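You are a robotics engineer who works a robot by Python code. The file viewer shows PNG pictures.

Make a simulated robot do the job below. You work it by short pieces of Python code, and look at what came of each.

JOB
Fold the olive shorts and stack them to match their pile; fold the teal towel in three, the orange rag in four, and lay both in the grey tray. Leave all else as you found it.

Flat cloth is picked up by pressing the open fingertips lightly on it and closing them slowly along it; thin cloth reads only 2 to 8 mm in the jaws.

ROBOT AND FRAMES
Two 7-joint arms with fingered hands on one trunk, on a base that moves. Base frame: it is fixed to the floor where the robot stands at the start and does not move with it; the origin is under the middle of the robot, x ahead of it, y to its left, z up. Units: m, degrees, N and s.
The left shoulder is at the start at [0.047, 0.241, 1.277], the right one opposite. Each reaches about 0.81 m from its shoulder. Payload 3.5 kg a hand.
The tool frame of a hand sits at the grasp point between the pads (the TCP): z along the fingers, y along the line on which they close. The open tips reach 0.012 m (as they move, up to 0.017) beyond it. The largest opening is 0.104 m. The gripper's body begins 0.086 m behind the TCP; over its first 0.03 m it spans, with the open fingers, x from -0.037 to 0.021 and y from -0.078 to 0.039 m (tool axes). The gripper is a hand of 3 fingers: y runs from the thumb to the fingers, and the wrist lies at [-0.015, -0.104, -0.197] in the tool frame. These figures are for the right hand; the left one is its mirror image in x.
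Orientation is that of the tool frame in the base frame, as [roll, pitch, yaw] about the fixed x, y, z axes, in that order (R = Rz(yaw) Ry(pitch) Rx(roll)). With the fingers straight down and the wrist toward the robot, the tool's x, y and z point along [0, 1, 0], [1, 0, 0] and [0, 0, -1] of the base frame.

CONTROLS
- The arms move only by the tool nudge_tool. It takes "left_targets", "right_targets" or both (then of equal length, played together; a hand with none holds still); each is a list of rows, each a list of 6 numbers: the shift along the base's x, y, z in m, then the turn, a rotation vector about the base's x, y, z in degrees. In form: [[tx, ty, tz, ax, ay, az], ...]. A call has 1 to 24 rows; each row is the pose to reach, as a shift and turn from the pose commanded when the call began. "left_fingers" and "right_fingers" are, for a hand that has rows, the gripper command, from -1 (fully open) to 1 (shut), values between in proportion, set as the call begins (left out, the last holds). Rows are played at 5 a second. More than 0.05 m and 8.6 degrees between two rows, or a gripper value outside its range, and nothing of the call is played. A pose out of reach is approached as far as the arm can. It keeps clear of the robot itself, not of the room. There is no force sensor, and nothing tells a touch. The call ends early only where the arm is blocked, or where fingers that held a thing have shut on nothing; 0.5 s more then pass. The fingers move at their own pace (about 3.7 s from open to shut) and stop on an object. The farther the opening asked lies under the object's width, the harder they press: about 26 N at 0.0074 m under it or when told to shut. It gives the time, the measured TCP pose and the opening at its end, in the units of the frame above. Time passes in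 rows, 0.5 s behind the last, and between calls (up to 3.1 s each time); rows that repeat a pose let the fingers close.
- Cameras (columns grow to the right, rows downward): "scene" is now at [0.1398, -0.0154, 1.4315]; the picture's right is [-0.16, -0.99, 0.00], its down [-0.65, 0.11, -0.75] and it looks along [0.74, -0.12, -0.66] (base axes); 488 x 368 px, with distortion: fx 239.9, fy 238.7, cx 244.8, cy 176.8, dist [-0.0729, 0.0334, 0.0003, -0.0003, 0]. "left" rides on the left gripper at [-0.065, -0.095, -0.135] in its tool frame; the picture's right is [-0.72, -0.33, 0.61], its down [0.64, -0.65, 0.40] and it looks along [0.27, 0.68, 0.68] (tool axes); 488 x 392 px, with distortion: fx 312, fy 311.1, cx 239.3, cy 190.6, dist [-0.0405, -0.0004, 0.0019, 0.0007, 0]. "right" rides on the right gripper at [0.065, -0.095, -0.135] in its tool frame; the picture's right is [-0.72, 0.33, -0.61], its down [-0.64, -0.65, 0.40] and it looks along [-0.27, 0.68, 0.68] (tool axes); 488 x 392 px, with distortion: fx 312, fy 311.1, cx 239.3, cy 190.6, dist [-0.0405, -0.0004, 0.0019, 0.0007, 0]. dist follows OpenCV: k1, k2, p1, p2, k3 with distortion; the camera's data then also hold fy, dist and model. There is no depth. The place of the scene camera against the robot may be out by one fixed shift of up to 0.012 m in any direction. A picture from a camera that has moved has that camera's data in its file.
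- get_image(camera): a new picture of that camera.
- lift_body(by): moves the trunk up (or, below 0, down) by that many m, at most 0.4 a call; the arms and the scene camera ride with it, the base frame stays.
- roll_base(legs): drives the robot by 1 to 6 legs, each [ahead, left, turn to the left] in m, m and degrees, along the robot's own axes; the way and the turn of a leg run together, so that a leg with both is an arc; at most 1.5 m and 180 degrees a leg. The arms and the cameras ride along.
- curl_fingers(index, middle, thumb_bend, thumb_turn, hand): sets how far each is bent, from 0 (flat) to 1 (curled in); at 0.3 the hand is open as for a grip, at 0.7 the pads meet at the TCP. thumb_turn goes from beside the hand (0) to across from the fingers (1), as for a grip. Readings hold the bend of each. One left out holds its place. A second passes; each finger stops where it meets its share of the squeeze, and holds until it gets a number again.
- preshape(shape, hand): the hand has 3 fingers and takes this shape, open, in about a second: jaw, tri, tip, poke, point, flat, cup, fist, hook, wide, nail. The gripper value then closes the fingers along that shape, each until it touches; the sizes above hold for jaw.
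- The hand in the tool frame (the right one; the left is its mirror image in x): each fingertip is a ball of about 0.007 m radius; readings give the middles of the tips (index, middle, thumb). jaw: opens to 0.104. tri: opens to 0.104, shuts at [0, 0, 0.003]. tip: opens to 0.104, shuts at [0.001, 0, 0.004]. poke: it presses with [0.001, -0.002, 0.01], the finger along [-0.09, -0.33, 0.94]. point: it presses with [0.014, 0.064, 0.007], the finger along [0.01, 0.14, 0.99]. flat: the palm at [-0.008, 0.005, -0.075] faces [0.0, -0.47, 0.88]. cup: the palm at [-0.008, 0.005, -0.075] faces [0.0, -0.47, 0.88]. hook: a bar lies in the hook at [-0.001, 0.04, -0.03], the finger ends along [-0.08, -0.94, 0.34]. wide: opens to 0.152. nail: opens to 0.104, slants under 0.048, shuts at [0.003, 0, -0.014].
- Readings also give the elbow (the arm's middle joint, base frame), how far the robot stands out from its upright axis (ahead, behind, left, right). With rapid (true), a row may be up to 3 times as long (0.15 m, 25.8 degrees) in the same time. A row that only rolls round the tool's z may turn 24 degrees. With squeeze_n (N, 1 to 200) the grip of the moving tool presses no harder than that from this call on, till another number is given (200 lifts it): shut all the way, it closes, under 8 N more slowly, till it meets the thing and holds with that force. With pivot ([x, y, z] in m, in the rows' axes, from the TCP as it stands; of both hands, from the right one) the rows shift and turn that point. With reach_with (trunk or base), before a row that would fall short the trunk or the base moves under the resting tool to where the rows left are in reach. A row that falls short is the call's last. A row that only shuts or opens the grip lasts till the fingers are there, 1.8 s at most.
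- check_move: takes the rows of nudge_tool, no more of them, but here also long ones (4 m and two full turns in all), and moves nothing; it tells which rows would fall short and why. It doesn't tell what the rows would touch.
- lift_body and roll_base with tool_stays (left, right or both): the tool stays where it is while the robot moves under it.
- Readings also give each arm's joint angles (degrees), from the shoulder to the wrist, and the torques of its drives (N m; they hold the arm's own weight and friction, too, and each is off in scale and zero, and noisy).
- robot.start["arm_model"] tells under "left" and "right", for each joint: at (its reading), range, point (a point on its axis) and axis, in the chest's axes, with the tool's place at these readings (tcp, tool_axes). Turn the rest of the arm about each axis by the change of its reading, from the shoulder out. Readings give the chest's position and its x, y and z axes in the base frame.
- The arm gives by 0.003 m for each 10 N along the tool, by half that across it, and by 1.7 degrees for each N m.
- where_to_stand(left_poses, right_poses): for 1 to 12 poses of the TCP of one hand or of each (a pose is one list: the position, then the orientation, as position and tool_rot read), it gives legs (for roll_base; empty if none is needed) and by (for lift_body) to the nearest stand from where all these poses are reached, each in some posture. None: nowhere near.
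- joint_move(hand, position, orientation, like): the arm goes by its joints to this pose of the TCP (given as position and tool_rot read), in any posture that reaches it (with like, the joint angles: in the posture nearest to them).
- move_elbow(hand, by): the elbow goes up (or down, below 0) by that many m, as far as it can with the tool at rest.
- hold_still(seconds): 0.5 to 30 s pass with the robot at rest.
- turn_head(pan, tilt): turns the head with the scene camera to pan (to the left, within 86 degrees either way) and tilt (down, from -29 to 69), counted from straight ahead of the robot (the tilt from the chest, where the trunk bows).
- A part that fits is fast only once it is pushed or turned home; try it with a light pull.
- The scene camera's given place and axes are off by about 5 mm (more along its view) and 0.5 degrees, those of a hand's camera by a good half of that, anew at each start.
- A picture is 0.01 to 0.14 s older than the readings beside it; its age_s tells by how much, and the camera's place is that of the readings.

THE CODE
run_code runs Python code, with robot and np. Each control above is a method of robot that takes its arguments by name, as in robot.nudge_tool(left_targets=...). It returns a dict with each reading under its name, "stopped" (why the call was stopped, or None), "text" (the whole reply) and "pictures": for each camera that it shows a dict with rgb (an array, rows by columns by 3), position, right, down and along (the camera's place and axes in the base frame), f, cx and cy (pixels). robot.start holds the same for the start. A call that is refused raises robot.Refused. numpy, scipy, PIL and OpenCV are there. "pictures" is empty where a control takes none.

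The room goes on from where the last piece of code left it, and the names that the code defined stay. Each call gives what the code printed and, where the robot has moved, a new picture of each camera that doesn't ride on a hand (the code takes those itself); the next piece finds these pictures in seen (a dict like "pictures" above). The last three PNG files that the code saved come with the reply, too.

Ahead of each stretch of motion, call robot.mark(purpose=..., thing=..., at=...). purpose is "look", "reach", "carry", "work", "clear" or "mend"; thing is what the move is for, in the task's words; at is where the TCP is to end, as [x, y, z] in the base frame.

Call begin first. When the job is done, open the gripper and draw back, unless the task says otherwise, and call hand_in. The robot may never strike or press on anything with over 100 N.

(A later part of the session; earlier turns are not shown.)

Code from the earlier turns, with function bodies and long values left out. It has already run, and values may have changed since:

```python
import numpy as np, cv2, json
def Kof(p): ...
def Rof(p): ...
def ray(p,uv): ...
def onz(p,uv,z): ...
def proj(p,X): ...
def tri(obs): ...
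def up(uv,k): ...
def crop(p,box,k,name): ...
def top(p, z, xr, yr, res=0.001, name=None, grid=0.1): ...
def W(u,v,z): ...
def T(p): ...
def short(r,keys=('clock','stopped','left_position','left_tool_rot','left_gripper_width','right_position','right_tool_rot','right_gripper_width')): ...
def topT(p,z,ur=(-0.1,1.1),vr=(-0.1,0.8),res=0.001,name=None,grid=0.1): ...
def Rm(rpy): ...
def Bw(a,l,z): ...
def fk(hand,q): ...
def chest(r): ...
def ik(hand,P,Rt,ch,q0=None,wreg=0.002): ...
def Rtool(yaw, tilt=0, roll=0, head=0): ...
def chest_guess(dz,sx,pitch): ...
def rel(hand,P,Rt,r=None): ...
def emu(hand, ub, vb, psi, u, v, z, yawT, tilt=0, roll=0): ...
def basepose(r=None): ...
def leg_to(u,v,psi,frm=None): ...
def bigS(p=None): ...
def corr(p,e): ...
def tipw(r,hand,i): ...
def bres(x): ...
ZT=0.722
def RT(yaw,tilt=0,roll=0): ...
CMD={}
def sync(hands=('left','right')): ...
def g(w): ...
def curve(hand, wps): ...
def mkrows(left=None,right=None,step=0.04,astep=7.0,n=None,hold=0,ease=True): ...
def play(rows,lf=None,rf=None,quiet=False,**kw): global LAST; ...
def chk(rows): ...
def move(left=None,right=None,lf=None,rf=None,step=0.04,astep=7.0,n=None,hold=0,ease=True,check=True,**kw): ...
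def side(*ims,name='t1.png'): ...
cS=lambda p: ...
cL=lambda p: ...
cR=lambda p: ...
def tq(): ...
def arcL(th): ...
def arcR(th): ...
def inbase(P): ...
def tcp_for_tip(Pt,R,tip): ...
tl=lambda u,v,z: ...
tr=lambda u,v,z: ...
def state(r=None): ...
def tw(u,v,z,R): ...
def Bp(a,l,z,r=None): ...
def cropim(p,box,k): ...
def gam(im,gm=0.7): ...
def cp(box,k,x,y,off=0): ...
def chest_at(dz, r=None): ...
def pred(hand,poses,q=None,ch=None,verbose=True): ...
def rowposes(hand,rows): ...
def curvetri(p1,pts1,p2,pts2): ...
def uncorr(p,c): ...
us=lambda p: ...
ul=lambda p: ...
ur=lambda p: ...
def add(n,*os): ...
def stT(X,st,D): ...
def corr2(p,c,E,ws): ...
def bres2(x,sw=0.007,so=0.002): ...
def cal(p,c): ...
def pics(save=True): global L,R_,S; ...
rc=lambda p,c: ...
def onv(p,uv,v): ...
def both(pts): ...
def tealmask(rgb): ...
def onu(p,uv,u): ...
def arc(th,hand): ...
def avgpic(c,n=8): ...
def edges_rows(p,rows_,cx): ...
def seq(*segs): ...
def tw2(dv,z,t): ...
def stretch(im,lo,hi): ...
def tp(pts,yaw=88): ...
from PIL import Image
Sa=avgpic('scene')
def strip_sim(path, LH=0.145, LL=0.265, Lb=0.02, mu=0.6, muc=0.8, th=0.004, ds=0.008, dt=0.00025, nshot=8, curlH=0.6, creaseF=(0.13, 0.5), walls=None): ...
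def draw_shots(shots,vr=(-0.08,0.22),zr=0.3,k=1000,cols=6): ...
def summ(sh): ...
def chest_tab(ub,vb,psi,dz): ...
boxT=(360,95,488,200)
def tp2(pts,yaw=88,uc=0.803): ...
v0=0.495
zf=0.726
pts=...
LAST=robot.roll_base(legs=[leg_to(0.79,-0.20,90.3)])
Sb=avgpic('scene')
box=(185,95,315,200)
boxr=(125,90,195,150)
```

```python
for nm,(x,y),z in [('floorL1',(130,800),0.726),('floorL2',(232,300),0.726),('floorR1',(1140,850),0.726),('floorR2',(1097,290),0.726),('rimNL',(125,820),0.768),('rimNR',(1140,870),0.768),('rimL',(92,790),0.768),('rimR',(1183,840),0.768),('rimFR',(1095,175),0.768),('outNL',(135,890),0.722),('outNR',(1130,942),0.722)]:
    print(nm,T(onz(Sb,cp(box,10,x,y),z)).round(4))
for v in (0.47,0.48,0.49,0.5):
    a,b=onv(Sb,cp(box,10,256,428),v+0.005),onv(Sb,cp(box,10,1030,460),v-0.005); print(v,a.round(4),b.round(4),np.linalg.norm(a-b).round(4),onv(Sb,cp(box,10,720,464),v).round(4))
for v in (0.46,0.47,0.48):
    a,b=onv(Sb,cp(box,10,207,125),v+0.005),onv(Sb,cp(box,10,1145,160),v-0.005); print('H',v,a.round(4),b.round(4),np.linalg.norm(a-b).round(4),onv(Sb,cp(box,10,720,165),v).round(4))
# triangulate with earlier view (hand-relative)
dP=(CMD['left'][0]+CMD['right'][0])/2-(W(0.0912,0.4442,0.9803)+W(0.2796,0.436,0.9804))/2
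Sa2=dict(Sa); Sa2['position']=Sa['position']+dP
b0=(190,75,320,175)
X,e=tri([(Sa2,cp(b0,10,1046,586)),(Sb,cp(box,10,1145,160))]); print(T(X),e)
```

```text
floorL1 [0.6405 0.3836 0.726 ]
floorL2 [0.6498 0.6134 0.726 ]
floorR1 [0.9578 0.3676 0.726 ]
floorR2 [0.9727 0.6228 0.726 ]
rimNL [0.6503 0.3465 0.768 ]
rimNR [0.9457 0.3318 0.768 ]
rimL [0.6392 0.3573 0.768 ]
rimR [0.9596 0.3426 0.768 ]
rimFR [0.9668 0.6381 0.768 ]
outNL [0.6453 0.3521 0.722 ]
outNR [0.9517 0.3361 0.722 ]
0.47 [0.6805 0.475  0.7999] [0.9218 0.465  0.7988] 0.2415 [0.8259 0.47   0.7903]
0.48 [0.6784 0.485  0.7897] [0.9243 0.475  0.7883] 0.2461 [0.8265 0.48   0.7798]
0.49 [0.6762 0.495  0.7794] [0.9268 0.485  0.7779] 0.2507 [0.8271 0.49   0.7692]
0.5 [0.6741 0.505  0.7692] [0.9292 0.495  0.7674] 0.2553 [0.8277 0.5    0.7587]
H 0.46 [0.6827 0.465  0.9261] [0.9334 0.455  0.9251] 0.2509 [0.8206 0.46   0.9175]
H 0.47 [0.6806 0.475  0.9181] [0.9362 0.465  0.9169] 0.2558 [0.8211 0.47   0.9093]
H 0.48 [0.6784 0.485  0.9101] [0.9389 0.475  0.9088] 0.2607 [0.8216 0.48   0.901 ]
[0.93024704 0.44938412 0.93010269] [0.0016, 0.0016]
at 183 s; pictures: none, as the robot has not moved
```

```python
allsh=[]
for kw in [dict(Lb=0.013,mu=0.5,muc=0.8,curlH=0.3),dict(Lb=0.02,mu=0.8,muc=1.1,curlH=0.0),dict(Lb=0.028,mu=0.4,muc=0.7,curlH=0.5),dict(Lb=0.02,mu=0.3,muc=0.8,curlH=0.5)]:
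    p=[(0,-0.015,0.30,30),(0.4,0.0,0.262,30),(1.6,0.155,0.155,32),(2.1,0.124,0.137,30),(2.7,0.07,0.09,30),(3.7,0.015,0.02,30),(4.0,0.015,0.02,30)]
    sh=strip_sim(p,nshot=12,LH=0.143,LL=0.279,**kw); print(kw,summ(sh)); allsh+=[sh[i] for i in (4,5,6,7,9,11)]
draw_shots(allsh,zr=0.17).save('sim.png')
LAST=robot.lift_body(by=-0.14,tool_stays='both'); print(LAST['stopped'],LAST['text'][-400:]); state()
```

```text
{'Lb': 0.013, 'mu': 0.5, 'muc': 0.8, 'curlH': 0.3} {'tcp': np.float64(0.013), 'Fedge': np.float64(0.006), 'Hedge': array([0.135, 0.007]), 'fold': np.float64(0.14), 'top': np.float64(0.013)}
{'Lb': 0.02, 'mu': 0.8, 'muc': 1.1, 'curlH': 0.0} {'tcp': np.float64(0.013), 'Fedge': np.float64(-0.002), 'Hedge': array([0.131, 0.007]), 'fold': np.float64(0.134), 'top': np.float64(0.019)}
{'Lb': 0.028, 'mu': 0.4, 'muc': 0.7, 'curlH': 0.5} {'tcp': np.float64(0.013), 'Fedge': np.float64(0.013), 'Hedge': array([0.135, 0.015]), 'fold': np.float64(0.139), 'top': np.float64(0.024)}
{'Lb': 0.02, 'mu': 0.3, 'muc': 0.8, 'curlH': 0.5} {'tcp': np.float64(0.013), 'Fedge': np.float64(0.015), 'Hedge': array([0.137, 0.01 ]), 'fold': np.float64(0.142), 'top': np.float64(0.02)}
None 8, 35.5]
right_joint torques: [10.66, -0.2, 4.65, 2.59, -0.64, 0.54, 0.07]
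right_elbow: [1.656, -0.459, 0.958]
trunk travel left (down, up): [-0.164, 0.59]
robot x, y, heading: [1.4746, -0.9064, 102.5]
stands out: [0.71, 0.24, 0.34, 0.34]
chest position: [1.4558, -0.8111, 1.0705]
chest axes: [[-0.2087, 0.9425, -0.261], [-0.9764, -0.2162, 0.0], [-0.0564, 0.2548, 0.9653]]
head pan, tilt: [0.0, 55.0]
t 186.3 stopped None
left T [0.7063 0.48   1.0555] err [ 1.3 -0.1  0.8] rot [150.2, -0.3, -169.9] w 0.0 q [83.6, 10.3, -38.7, 100.1, 10.7, -93.6, 38.6]
right T [0.8937 0.4706 1.0553] err [ 0.8 -0.2  0.8] rot [150.0, 0.0, -170.1] w 0.0 q [79.7, 9.0, -33.4, 104.4, 4.2, -98.8, 35.5]
elbows [0.509 0.201 0.976] [1.058 0.198 0.958]
at 186 s; pictures: scene, sim.png
```

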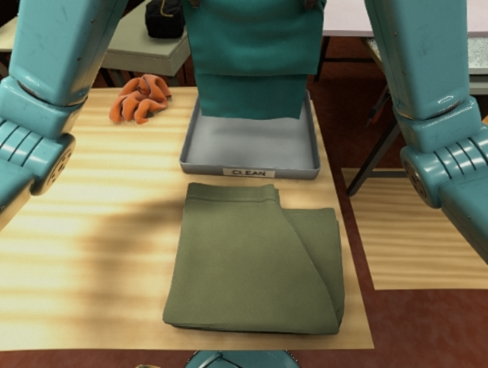

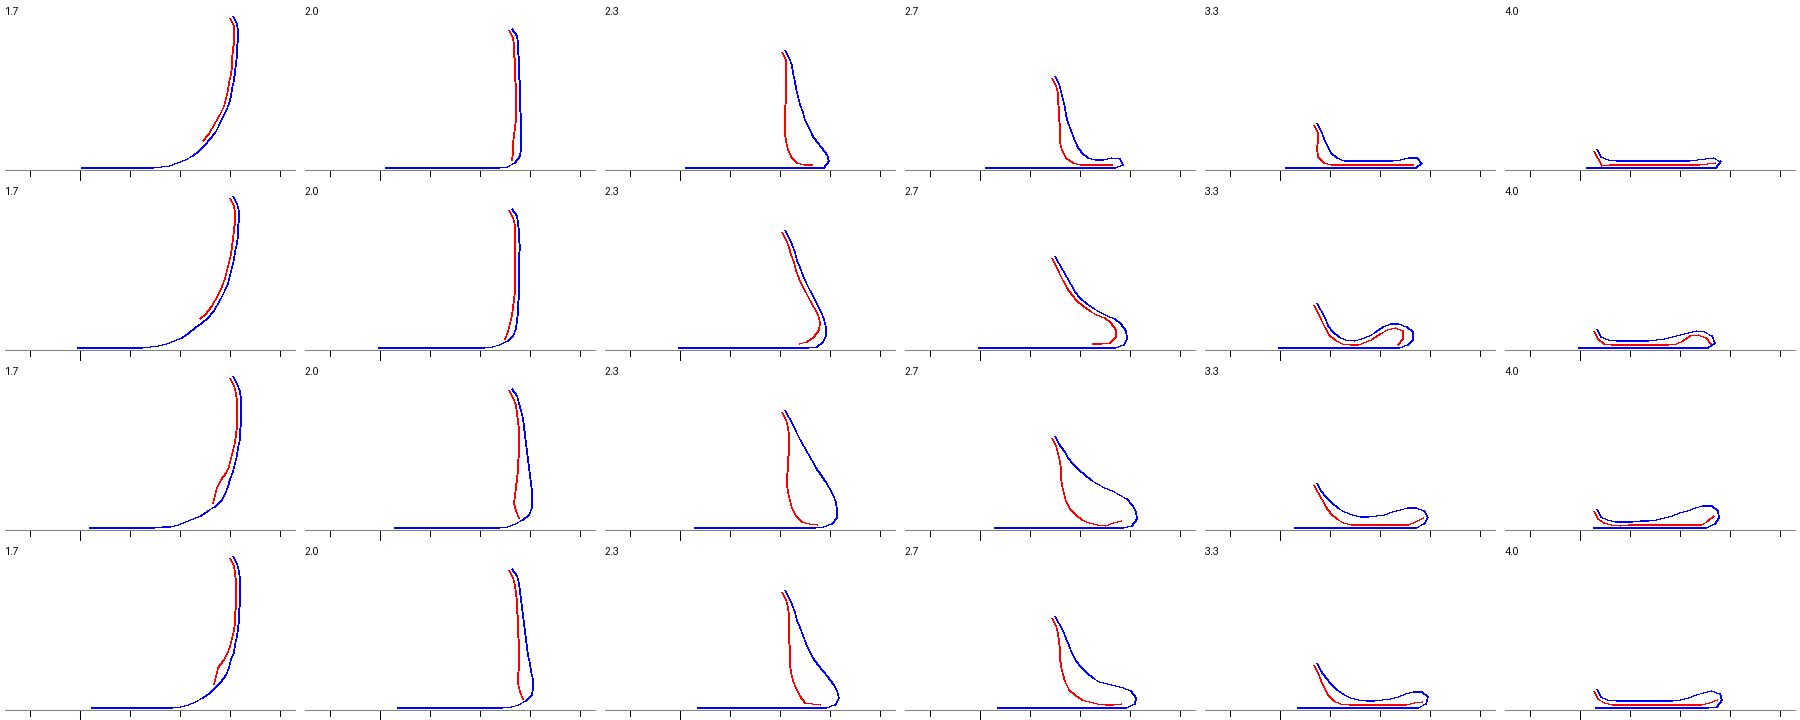

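```python
sync()
uc=0.804
def tp2(pts,yaw=87.5): return dict(left=[(W(uc-0.0941,v+0.0044,z),RT(yaw,t)) for v,z,t in pts],right=[(W(uc+0.0941,v-0.0044,z),RT(yaw,t)) for v,z,t in pts])
v0=0.489
ph1=[(v0-0.016,zf+0.285,30),(v0+0.006,zf+0.258,30),(v0+0.08,zf+0.205,31),(v0+0.155,zf+0.155,33)]
ph2=[(v0+0.124,zf+0.137,31),(v0+0.07,zf+0.09,30),(v0+0.015,zf+0.02,30),(v0-0.04,zf+0.025,30)]
for h in ('left','right'): pred(h,tp2(ph1+ph2)[h])
rows=mkrows(**tp2(ph1),step=0.022); t=chk(rows)
if 'fall short' not in t:
    robot.mark(purpose='work',thing='teal towel',at=[float(x) for x in W(uc,v0+0.155,zf+0.155)])
    play(rows)
    S,L,R_=pics(); bigS()
```

```text
left end q [ 45.  16. -49.  98. -18. -61.  56.] maxerr 0.0001 elbow end [0.483 0.079 0.82 ] lowest [0.483 0.079 0.82 ]
right end q [ 41.  17. -44. 102. -21. -64.  55.] maxerr 0.0 elbow end [1.099 0.062 0.809] lowest [1.099 0.062 0.809]
15 rows: every row is in reach
left fingertips at the last pose, as now bent (base frame): [[1.225, -0.084, 0.881], [1.21, -0.088, 0.881], [1.222, -0.098, 0.873]]
right fingertips at the last pose, as now bent (base frame): [[1.399, -0.054, 0.881], [1.417, -0.054, 0.881], [1.406, -0.067, 0.874]]
t 190.1 stopped None
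left T [0.7105 0.6487 0.8815] err [0.6 0.4 0.5] rot [147.2, -0.2, -170.3] w 0.0 q [83.3, -0.5, -46.1, 41.3, 0.4, -38.7, 44.7]
right T [0.8986 0.639  0.88  ] err [ 0.6 -0.4 -1. ] rot [147.2, 0.2, -170.3] w 0.0 q [78.2, 3.6, -41.6, 51.9, -5.3, -46.4, 46.2]
elbows [0.57  0.201 0.971] [1.027 0.195 0.947]
at 190 s; pictures: scene, h.png, s1.png
```

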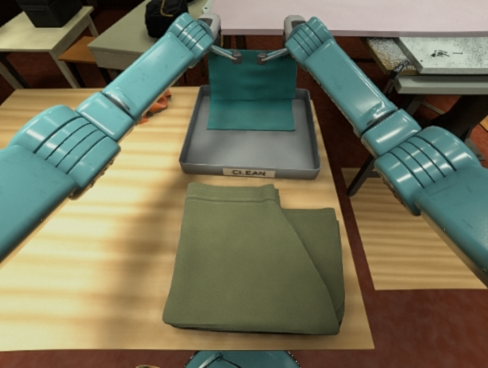

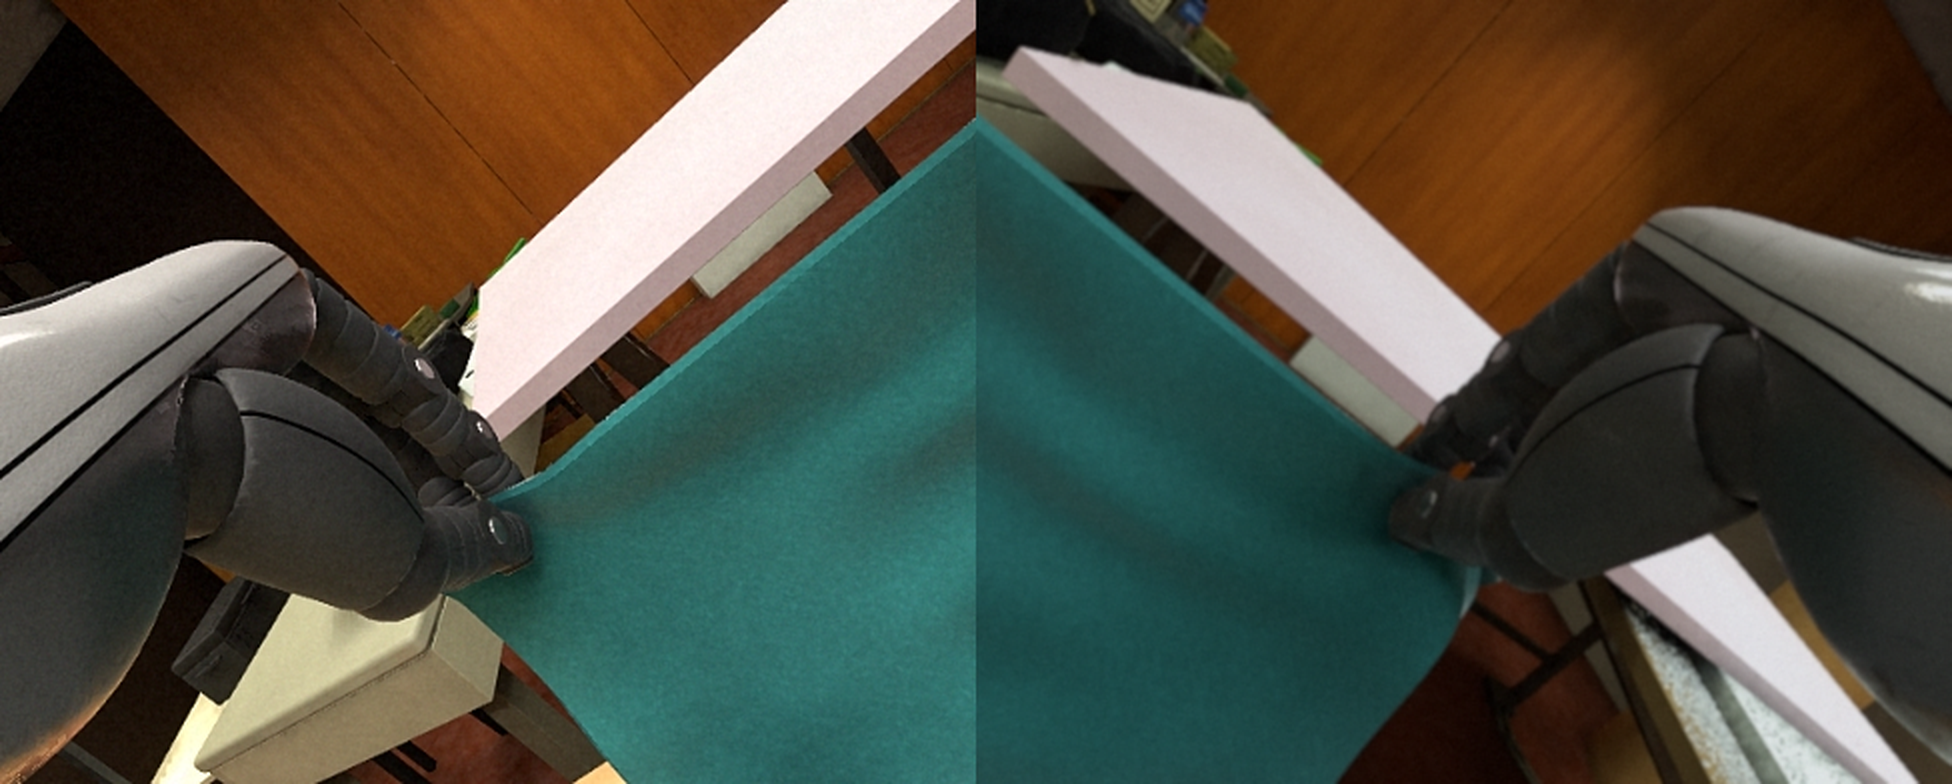

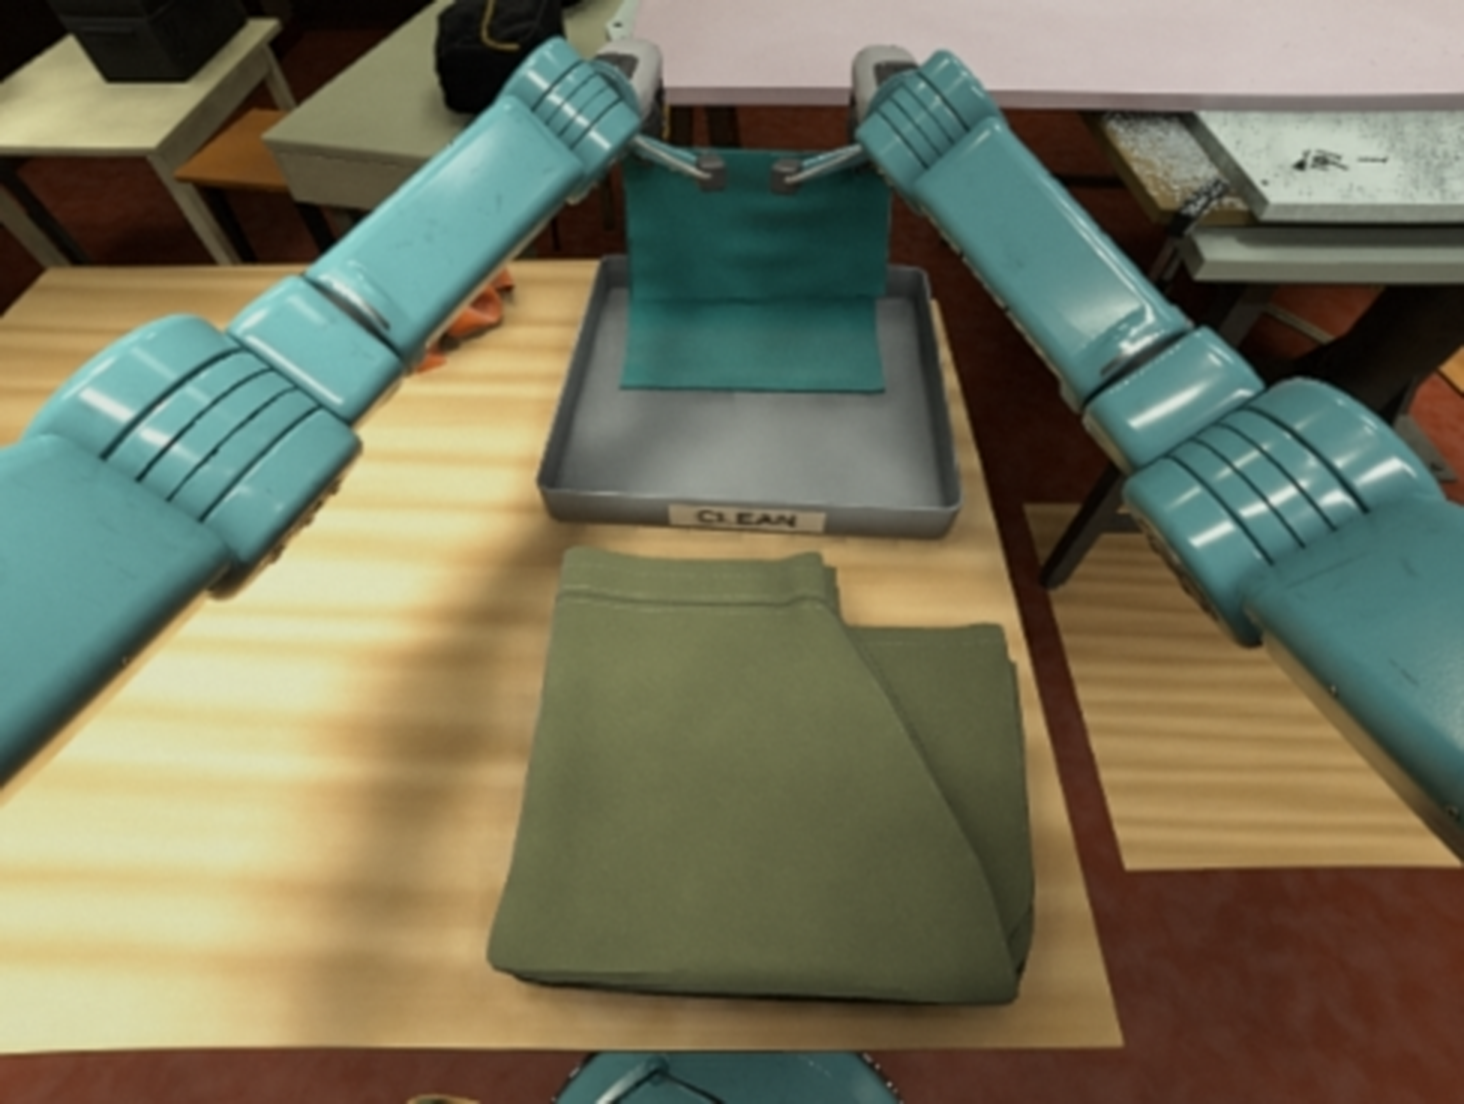

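```python
def avg8(c):
    p=avgpic(c); p['rgb']=np.clip(p['rgb'],0,255).astype(np.uint8); return p
Sc=avg8('scene'); box=(190,45,320,145)
Image.fromarray(gam(cropim(Sc,box,10))).save('c.png')
for uv in [(621,388),(886,391)]: print(T(onz(Sc,up(uv,3),0.728)).round(4))
for uv in [(630,298),(750,299),(885,295)]: print([onv(Sc,up(uv,3),v).round(3) for v in (0.6,0.61,0.62)])
```

```text
noise 1.0509634735837297
[0.6823 0.5004 0.728 ]
[0.9289 0.4994 0.728 ]
[array([0.684, 0.6  , 0.755]), array([0.682, 0.61 , 0.747]), array([0.68, 0.62, 0.74])]
[array([0.802, 0.6  , 0.754]), array([0.802, 0.61 , 0.746]), array([0.803, 0.62 , 0.739])]
[array([0.934, 0.6  , 0.761]), array([0.937, 0.61 , 0.753]), array([0.939, 0.62 , 0.746])]
at 190 s; pictures: c.png
```

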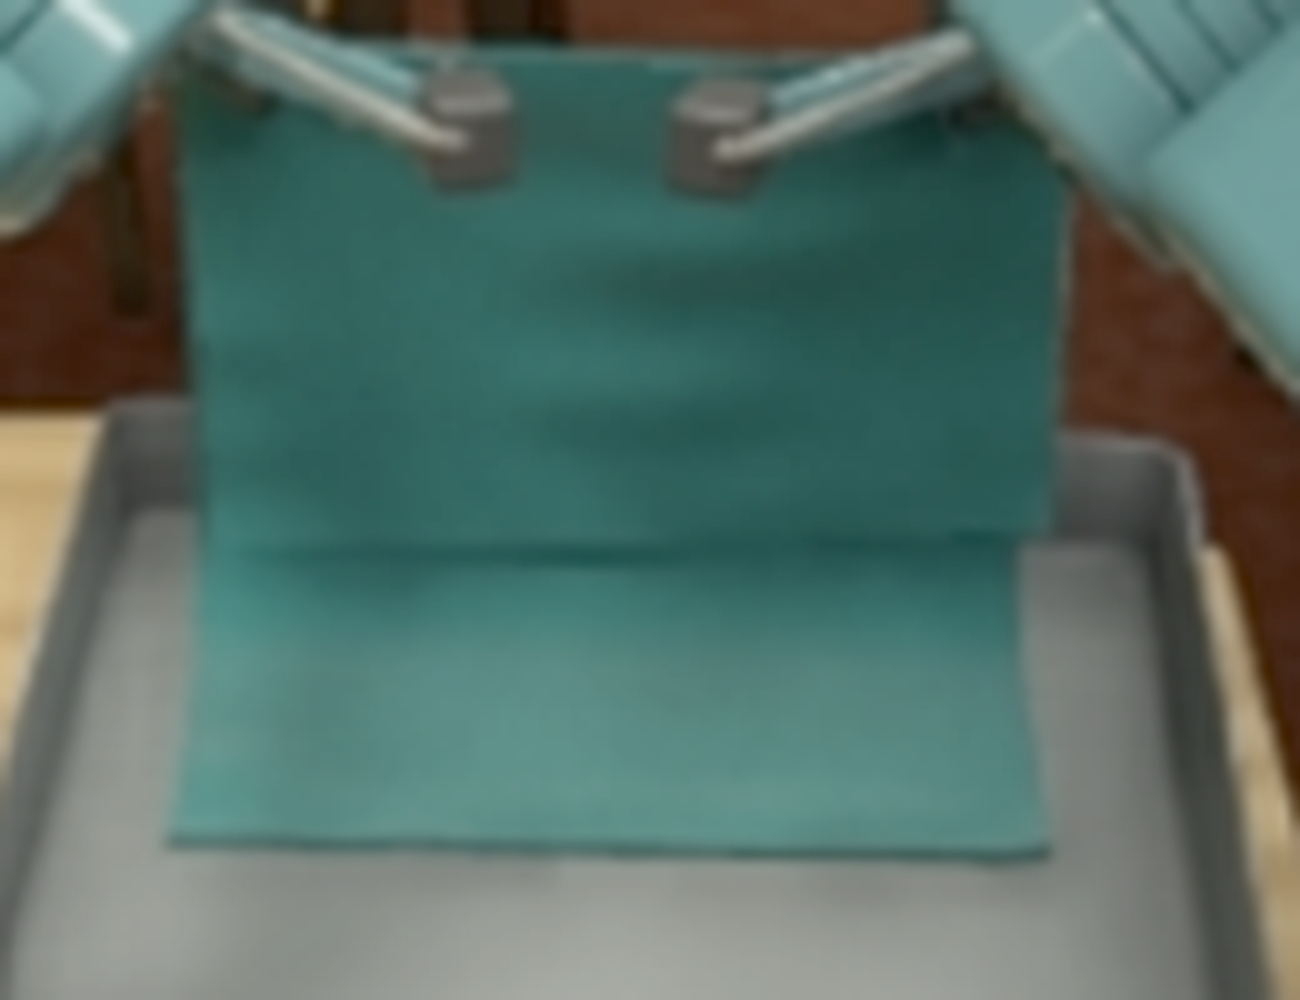

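```python
def tp3(pts):
    return dict(left=[(W(u_-0.0942,v-0.0942*np.sin(np.radians(a)),z),RT(90+a,t)) for u_,v,z,t,a in pts],right=[(W(u_+0.0942,v+0.0942*np.sin(np.radians(a)),z),RT(90+a,t)) for u_,v,z,t,a in pts])
ph2=[(0.804,0.625,zf+0.146,32,-2.4),(0.804,0.608,zf+0.134,31,-2.2),(0.8035,0.559,zf+0.09,30,-1.8),(0.803,0.507,zf+0.022,30,-1.2)]
for h in ('left','right'): pred(h,tp3(ph2)[h])
rows=mkrows(**tp3(ph2),step=0.016); t=chk(rows)
if 'fall short' not in t:
    robot.mark(purpose='work',thing='teal towel',at=[float(x) for x in W(0.803,0.507,zf+0.022)])
    play(rows)
    S,L,R_=pics(); bigS()
```

```text
left end q [ 53.  12. -49.  83. -16. -54.  57.] maxerr 0.0 elbow end [0.504 0.112 0.84 ] lowest [0.504 0.112 0.84 ]
right end q [ 50.  15. -45.  87. -17. -56.  56.] maxerr 0.0 elbow end [1.085 0.102 0.831] lowest [1.085 0.102 0.831]
15 rows: every row is in reach
left fingertips at the last pose, as now bent (base frame): [[1.253, -0.22, 0.747], [1.238, -0.224, 0.748], [1.25, -0.235, 0.74]]
right fingertips at the last pose, as now bent (base frame): [[1.427, -0.186, 0.747], [1.445, -0.185, 0.748], [1.434, -0.199, 0.741]]
t 193.8 stopped None
left T [0.7088 0.5091 0.7491] err [-0.   0.1  1.1] rot [150.1, 0.2, -169.2] w 0.0 q [54.4, 13.4, -50.9, 82.9, -15.2, -54.9, 59.0]
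right T [0.8973 0.505  0.7482] err [ 0.1 -0.   0.2] rot [149.9, 0.2, -169.2] w 0.0 q [49.4, 14.5, -44.3, 86.7, -17.4, -55.8, 55.4]
elbows [0.499 0.117 0.845] [1.084 0.101 0.831]
at 194 s; pictures: scene, h.png, s1.png
```

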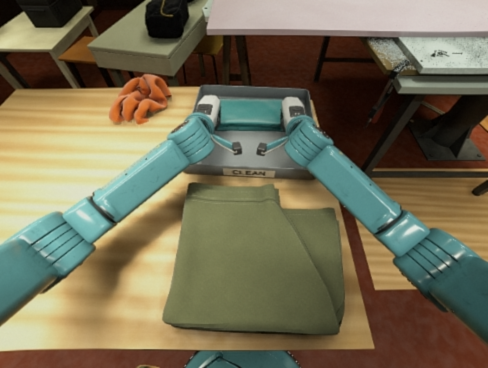

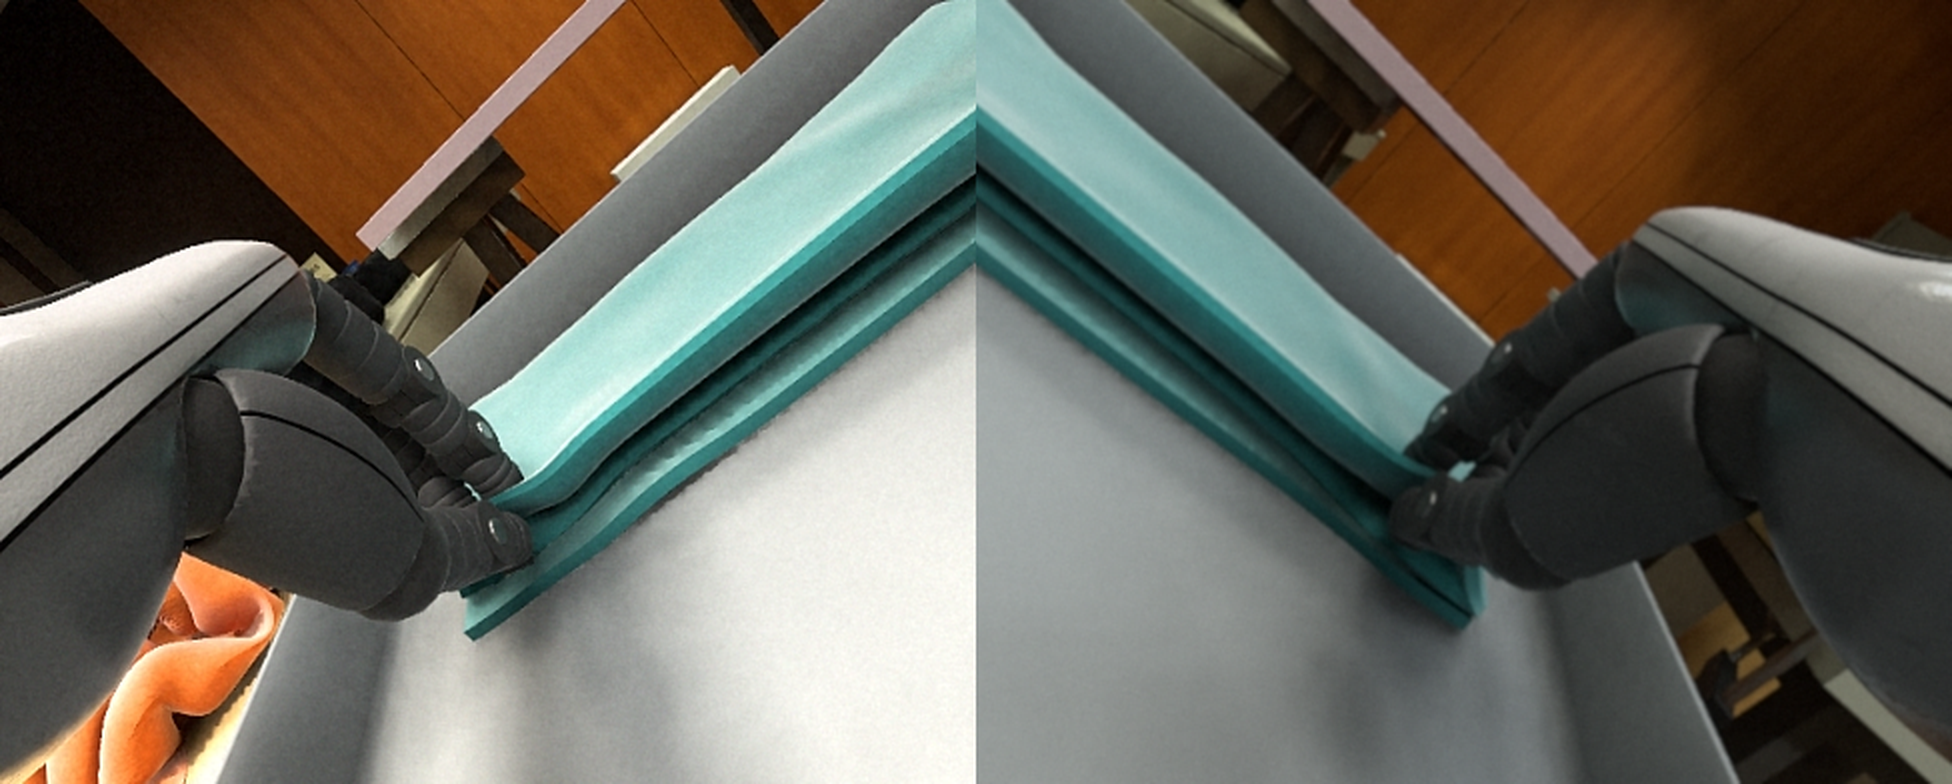

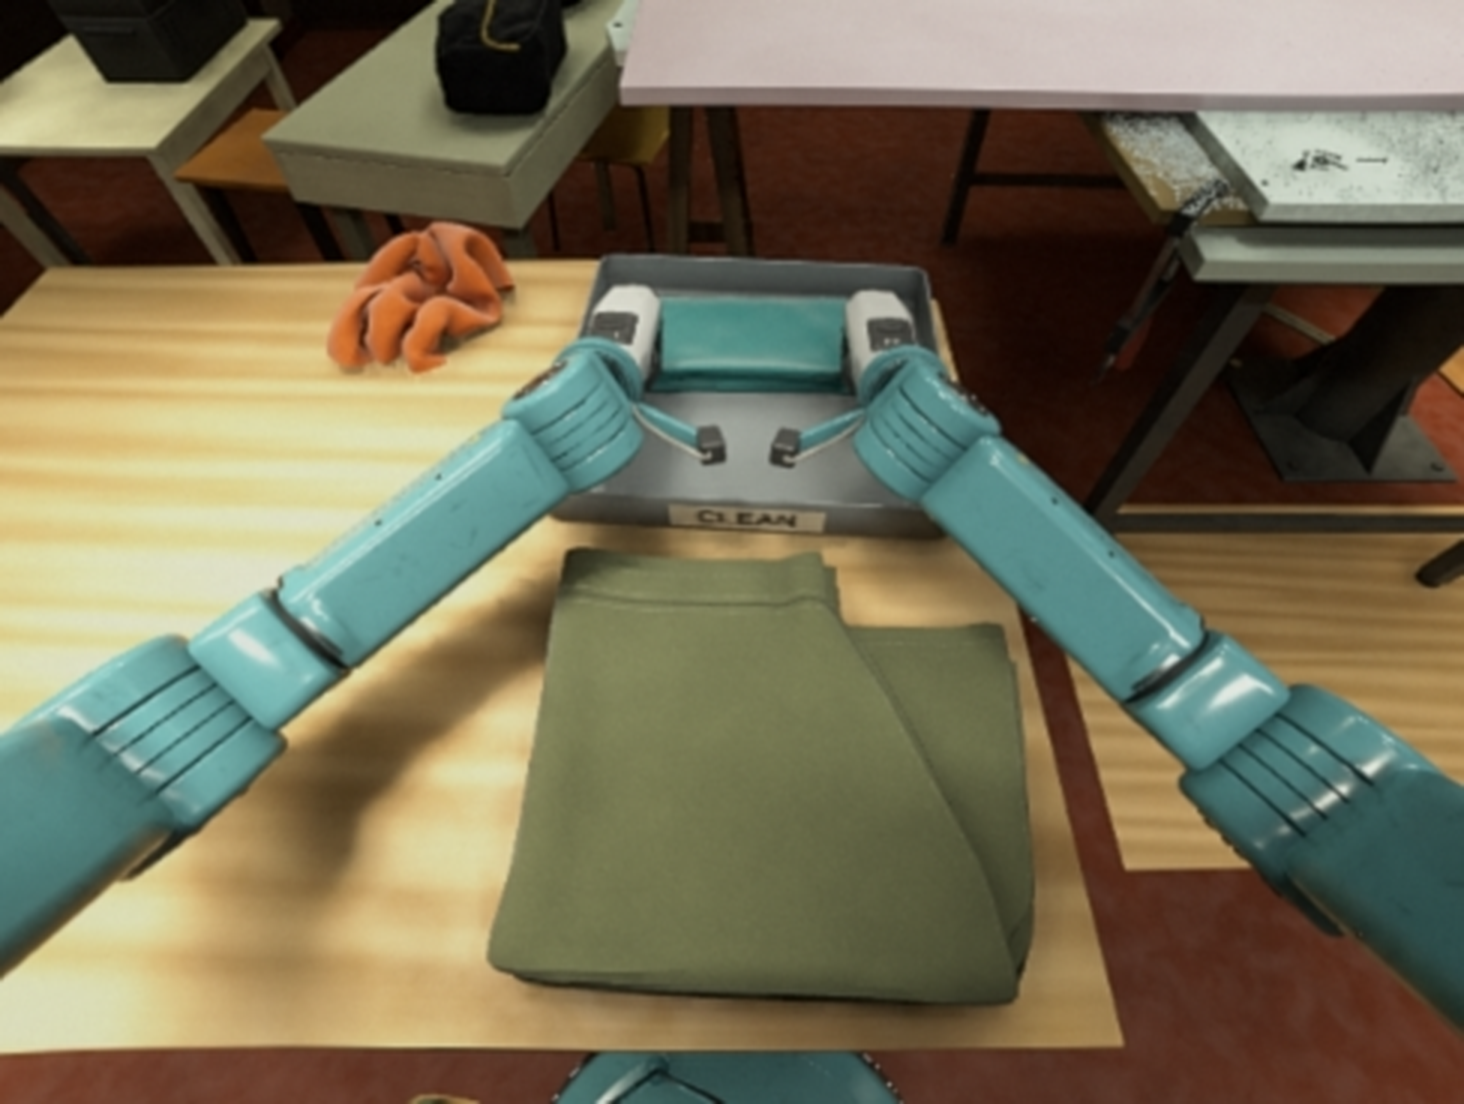

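```python
La,Ra,Sd=avg8('left'),avg8('right'),avg8('scene'); Srag2=Sd
bL=(220,130,420,330); bR=(68,130,268,330)
side(gam(cropim(La,bL,5),0.6),gam(cropim(Ra,bR,5),0.55),name='c.png')
Image.fromarray(gam(cropim(Sd,(190,75,320,145),10))).save('c2.png')
```

```text
noise 3.3660068317468674
noise 1.73725247915957
noise 1.046928107768844
at 194 s; pictures: c.png, c2.png
```

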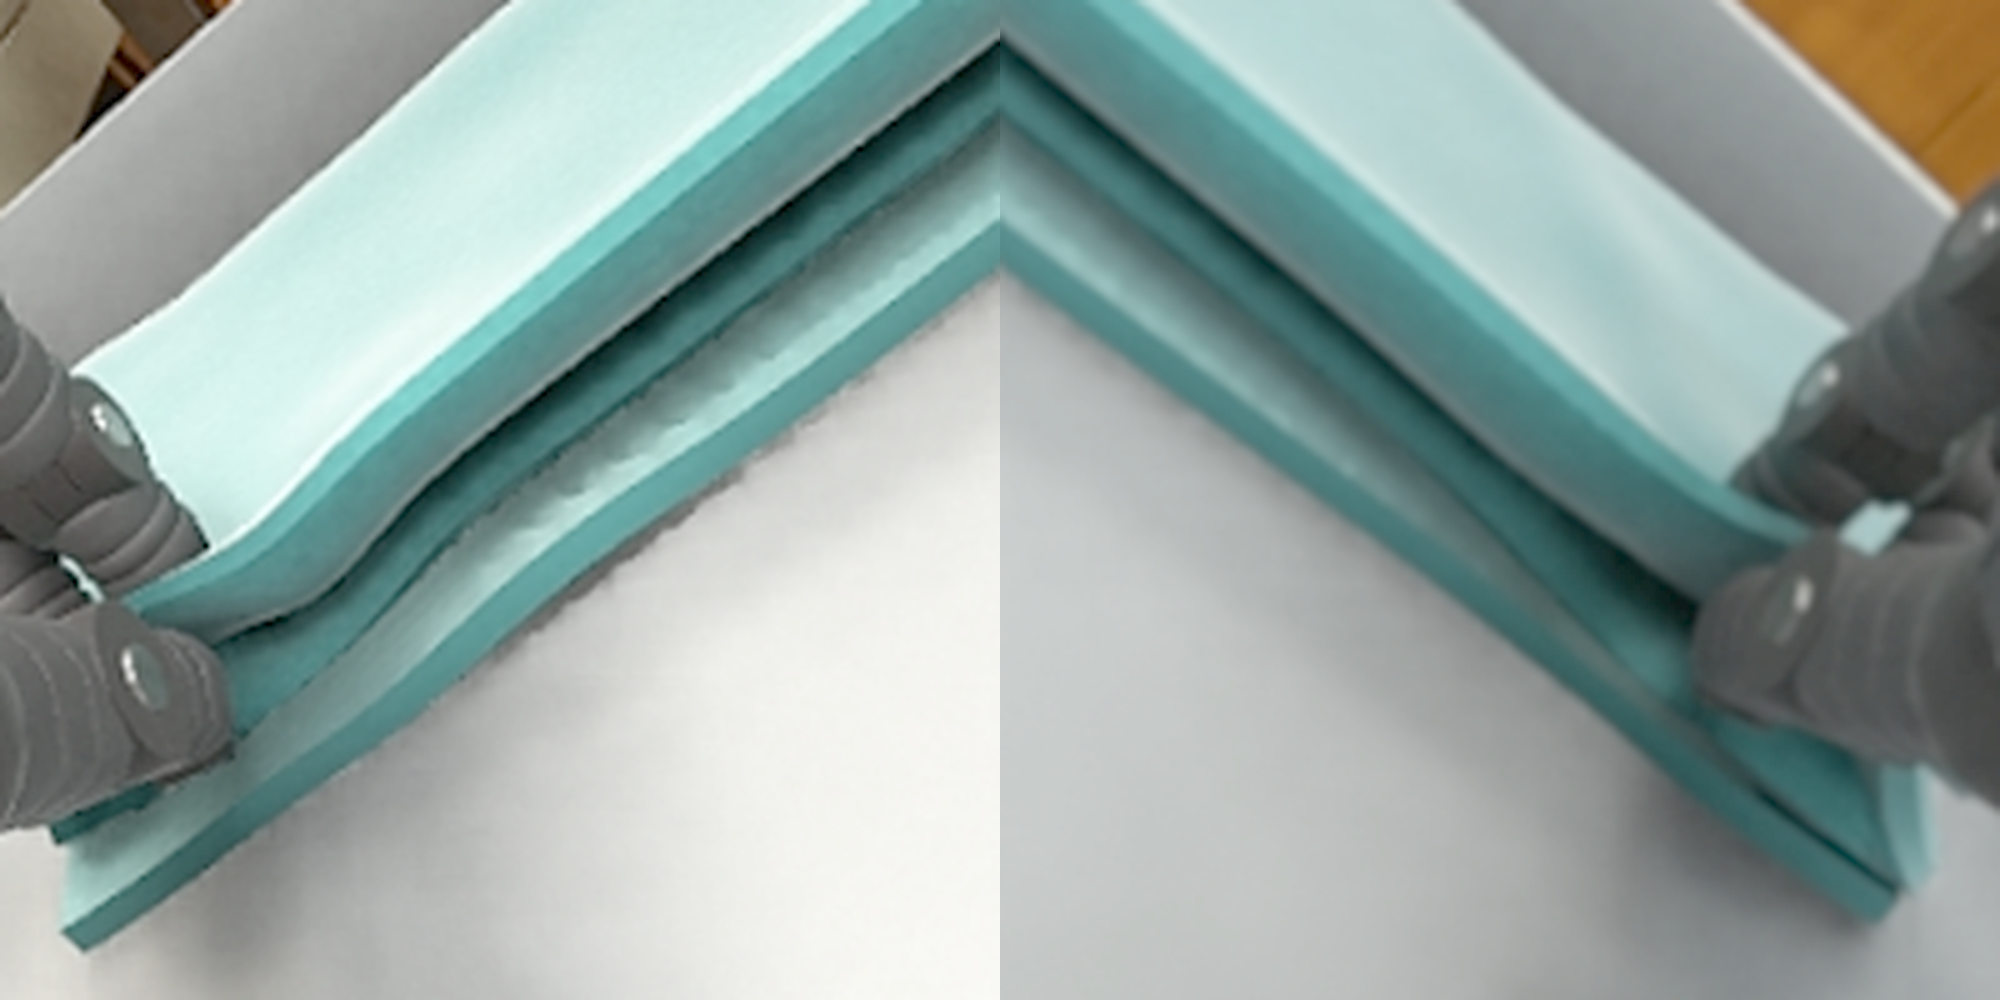

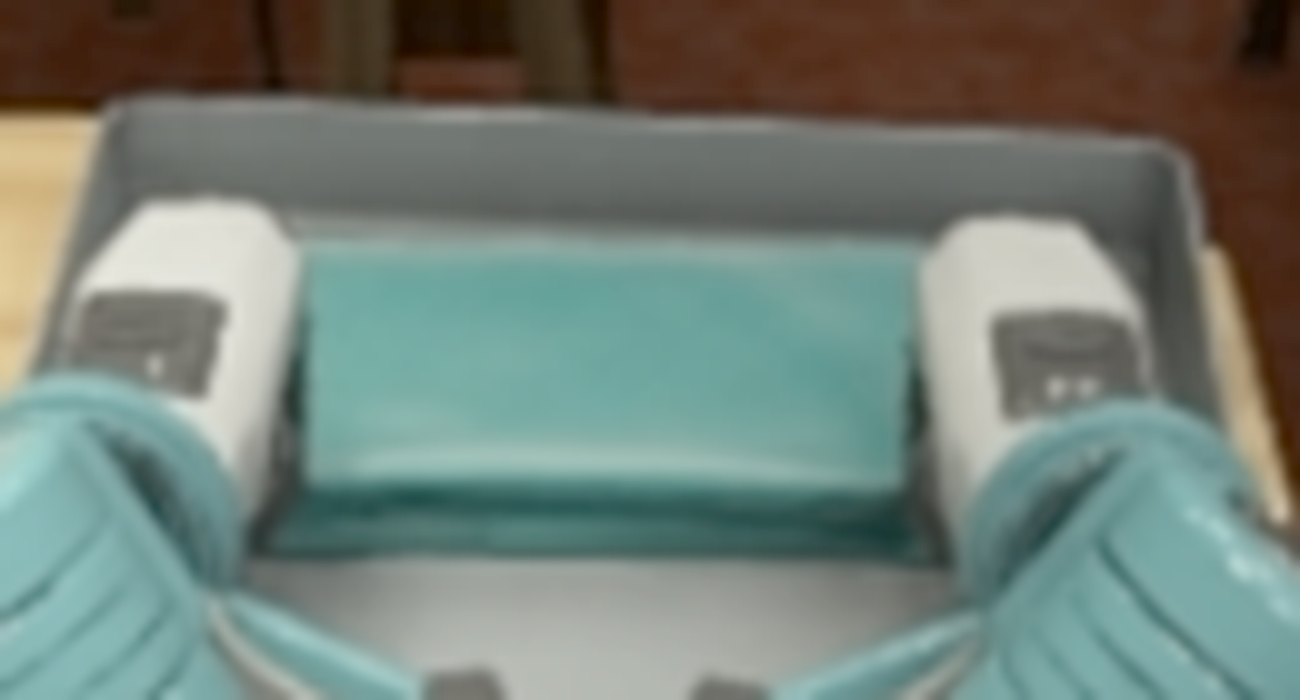

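```python
def Lp(x,y): return cp(bL,5,x,y)
def Rp(x,y): return cp(bR,5,x,y,1000)
print('F bottom',[T(onz(La,Lp(*p),0.726)).round(4) for p in [(85,950),(500,660),(990,278)]],[T(onz(Ra,Rp(*p),0.726)).round(4) for p in [(1010,278),(1500,635),(1880,922)]])
print('F top v=.5',[onv(La,Lp(*p),0.499).round(4) for p in [(63,932),(500,603),(990,228)]],[onv(Ra,Rp(*p),0.499).round(4) for p in [(1010,228),(1500,595),(1895,890)]])
print('belly contact',[T(onz(La,Lp(*p),0.732)).round(4) for p in [(58,843),(250,735),(500,505),(990,130)]],[T(onz(Ra,Rp(*p),0.732)).round(4) for p in [(1010,130),(1400,435),(1650,680),(1890,875)]])
for nm,p in [('crest top',(800,100)),('crest mid',(830,125)),('crest under',(860,150)),('belly top',(870,175)),('belly bottom',(885,205))]:
    print(nm,[onv(La,Lp(*p),v).round(4)[1:] for v in (0.5,0.51,0.52,0.53)])
b2=(190,75,320,145)
for nm,y in [('far',243),('highlight',455),('crest front',485),('gap',498),('belly',515),('F edge',555)]:
    print(nm,[T(onz(Sd,cp(b2,10,610,y),z)).round(4)[1:] for z in (0.728,0.738,0.748)])
```

```text
F bottom [array([0.6825, 0.4962, 0.726 ]), array([0.7406, 0.4939, 0.726 ]), array([0.7999, 0.4958, 0.726 ])] [array([0.8144, 0.4961, 0.726 ]), array([0.8734, 0.4963, 0.726 ]), array([0.9289, 0.494 , 0.726 ])]
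F top v=.5 [array([0.6806, 0.499 , 0.7277]), array([0.7437, 0.499 , 0.728 ]), array([0.8033, 0.499 , 0.7282])] [array([0.8113, 0.499 , 0.7285]), array([0.8711, 0.499 , 0.7282]), array([0.9304, 0.499 , 0.7274])]
belly contact [array([0.6836, 0.5079, 0.732 ]), array([0.713 , 0.5014, 0.732 ]), array([0.7494, 0.5076, 0.732 ]), array([0.8104, 0.5066, 0.732 ])] [array([0.8045, 0.5076, 0.732 ]), array([0.8529, 0.5063, 0.732 ]), array([0.8888, 0.4967, 0.732 ]), array([0.9245, 0.4934, 0.732 ])]
crest top [array([0.5   , 0.7506]), array([0.51  , 0.7457]), array([0.52  , 0.7409]), array([0.53 , 0.736])]
crest mid [array([0.5   , 0.7467]), array([0.51  , 0.7415]), array([0.52  , 0.7364]), array([0.53  , 0.7313])]
crest under [array([0.5   , 0.7427]), array([0.51  , 0.7373]), array([0.52  , 0.7319]), array([0.53  , 0.7265])]
belly top [array([0.5 , 0.74]), array([0.51  , 0.7344]), array([0.52  , 0.7288]), array([0.53  , 0.7232])]
belly bottom [array([0.5   , 0.7365]), array([0.51  , 0.7306]), array([0.52  , 0.7248]), array([0.53  , 0.7189])]
far [array([0.6373, 0.728 ]), array([0.624, 0.738]), array([0.6106, 0.748 ])]
highlight [array([0.5387, 0.728 ]), array([0.5274, 0.738 ]), array([0.5161, 0.748 ])]
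crest front [array([0.526, 0.728]), array([0.515, 0.738]), array([0.504, 0.748])]
gap [array([0.5206, 0.728 ]), array([0.5097, 0.738 ]), array([0.4988, 0.748 ])]
belly [array([0.5135, 0.728 ]), array([0.5028, 0.738 ]), array([0.4921, 0.748 ])]
F edge [array([0.4974, 0.728 ]), array([0.487, 0.738]), array([0.4766, 0.748 ])]
at 194 s; pictures: none, as the robot has not moved
```

```python
robot.mark(purpose='work',thing='teal towel',at=[float(x) for x in W(0.803,0.489,0.746)])
move(**tp3([(0.803,0.497,0.749,31,-1.6),(0.803,0.489,0.746,32,-2.0)]),n=4)
La,Ra,Sd=avg8('left'),avg8('right'),avg8('scene')
side(gam(cropim(La,bL,5),0.6),gam(cropim(Ra,bR,5),0.55),name='c.png')
Image.fromarray(gam(cropim(Sd,(190,75,320,145),10))).save('c2.png')
```

```text
t 195.0 stopped None
left T [0.7089 0.4924 0.7473] err [0.  0.1 1.3] rot [148.0, 0.3, -169.8] w 0.0 q [51.0, 15.0, -51.1, 87.5, -18.9, -55.0, 60.7]
right T [0.8977 0.4857 0.747 ] err [0.5 0.1 1. ] rot [148.0, 0.1, -170.0] w 0.0 q [46.1, 15.9, -45.1, 91.6, -21.7, -57.5, 58.4]
elbows [0.49  0.103 0.834] [1.091 0.086 0.821]
noise 3.279323284784281
noise 1.7949686996997996
noise 1.0476394876727306
at 195 s; pictures: scene, c.png, c2.png
```

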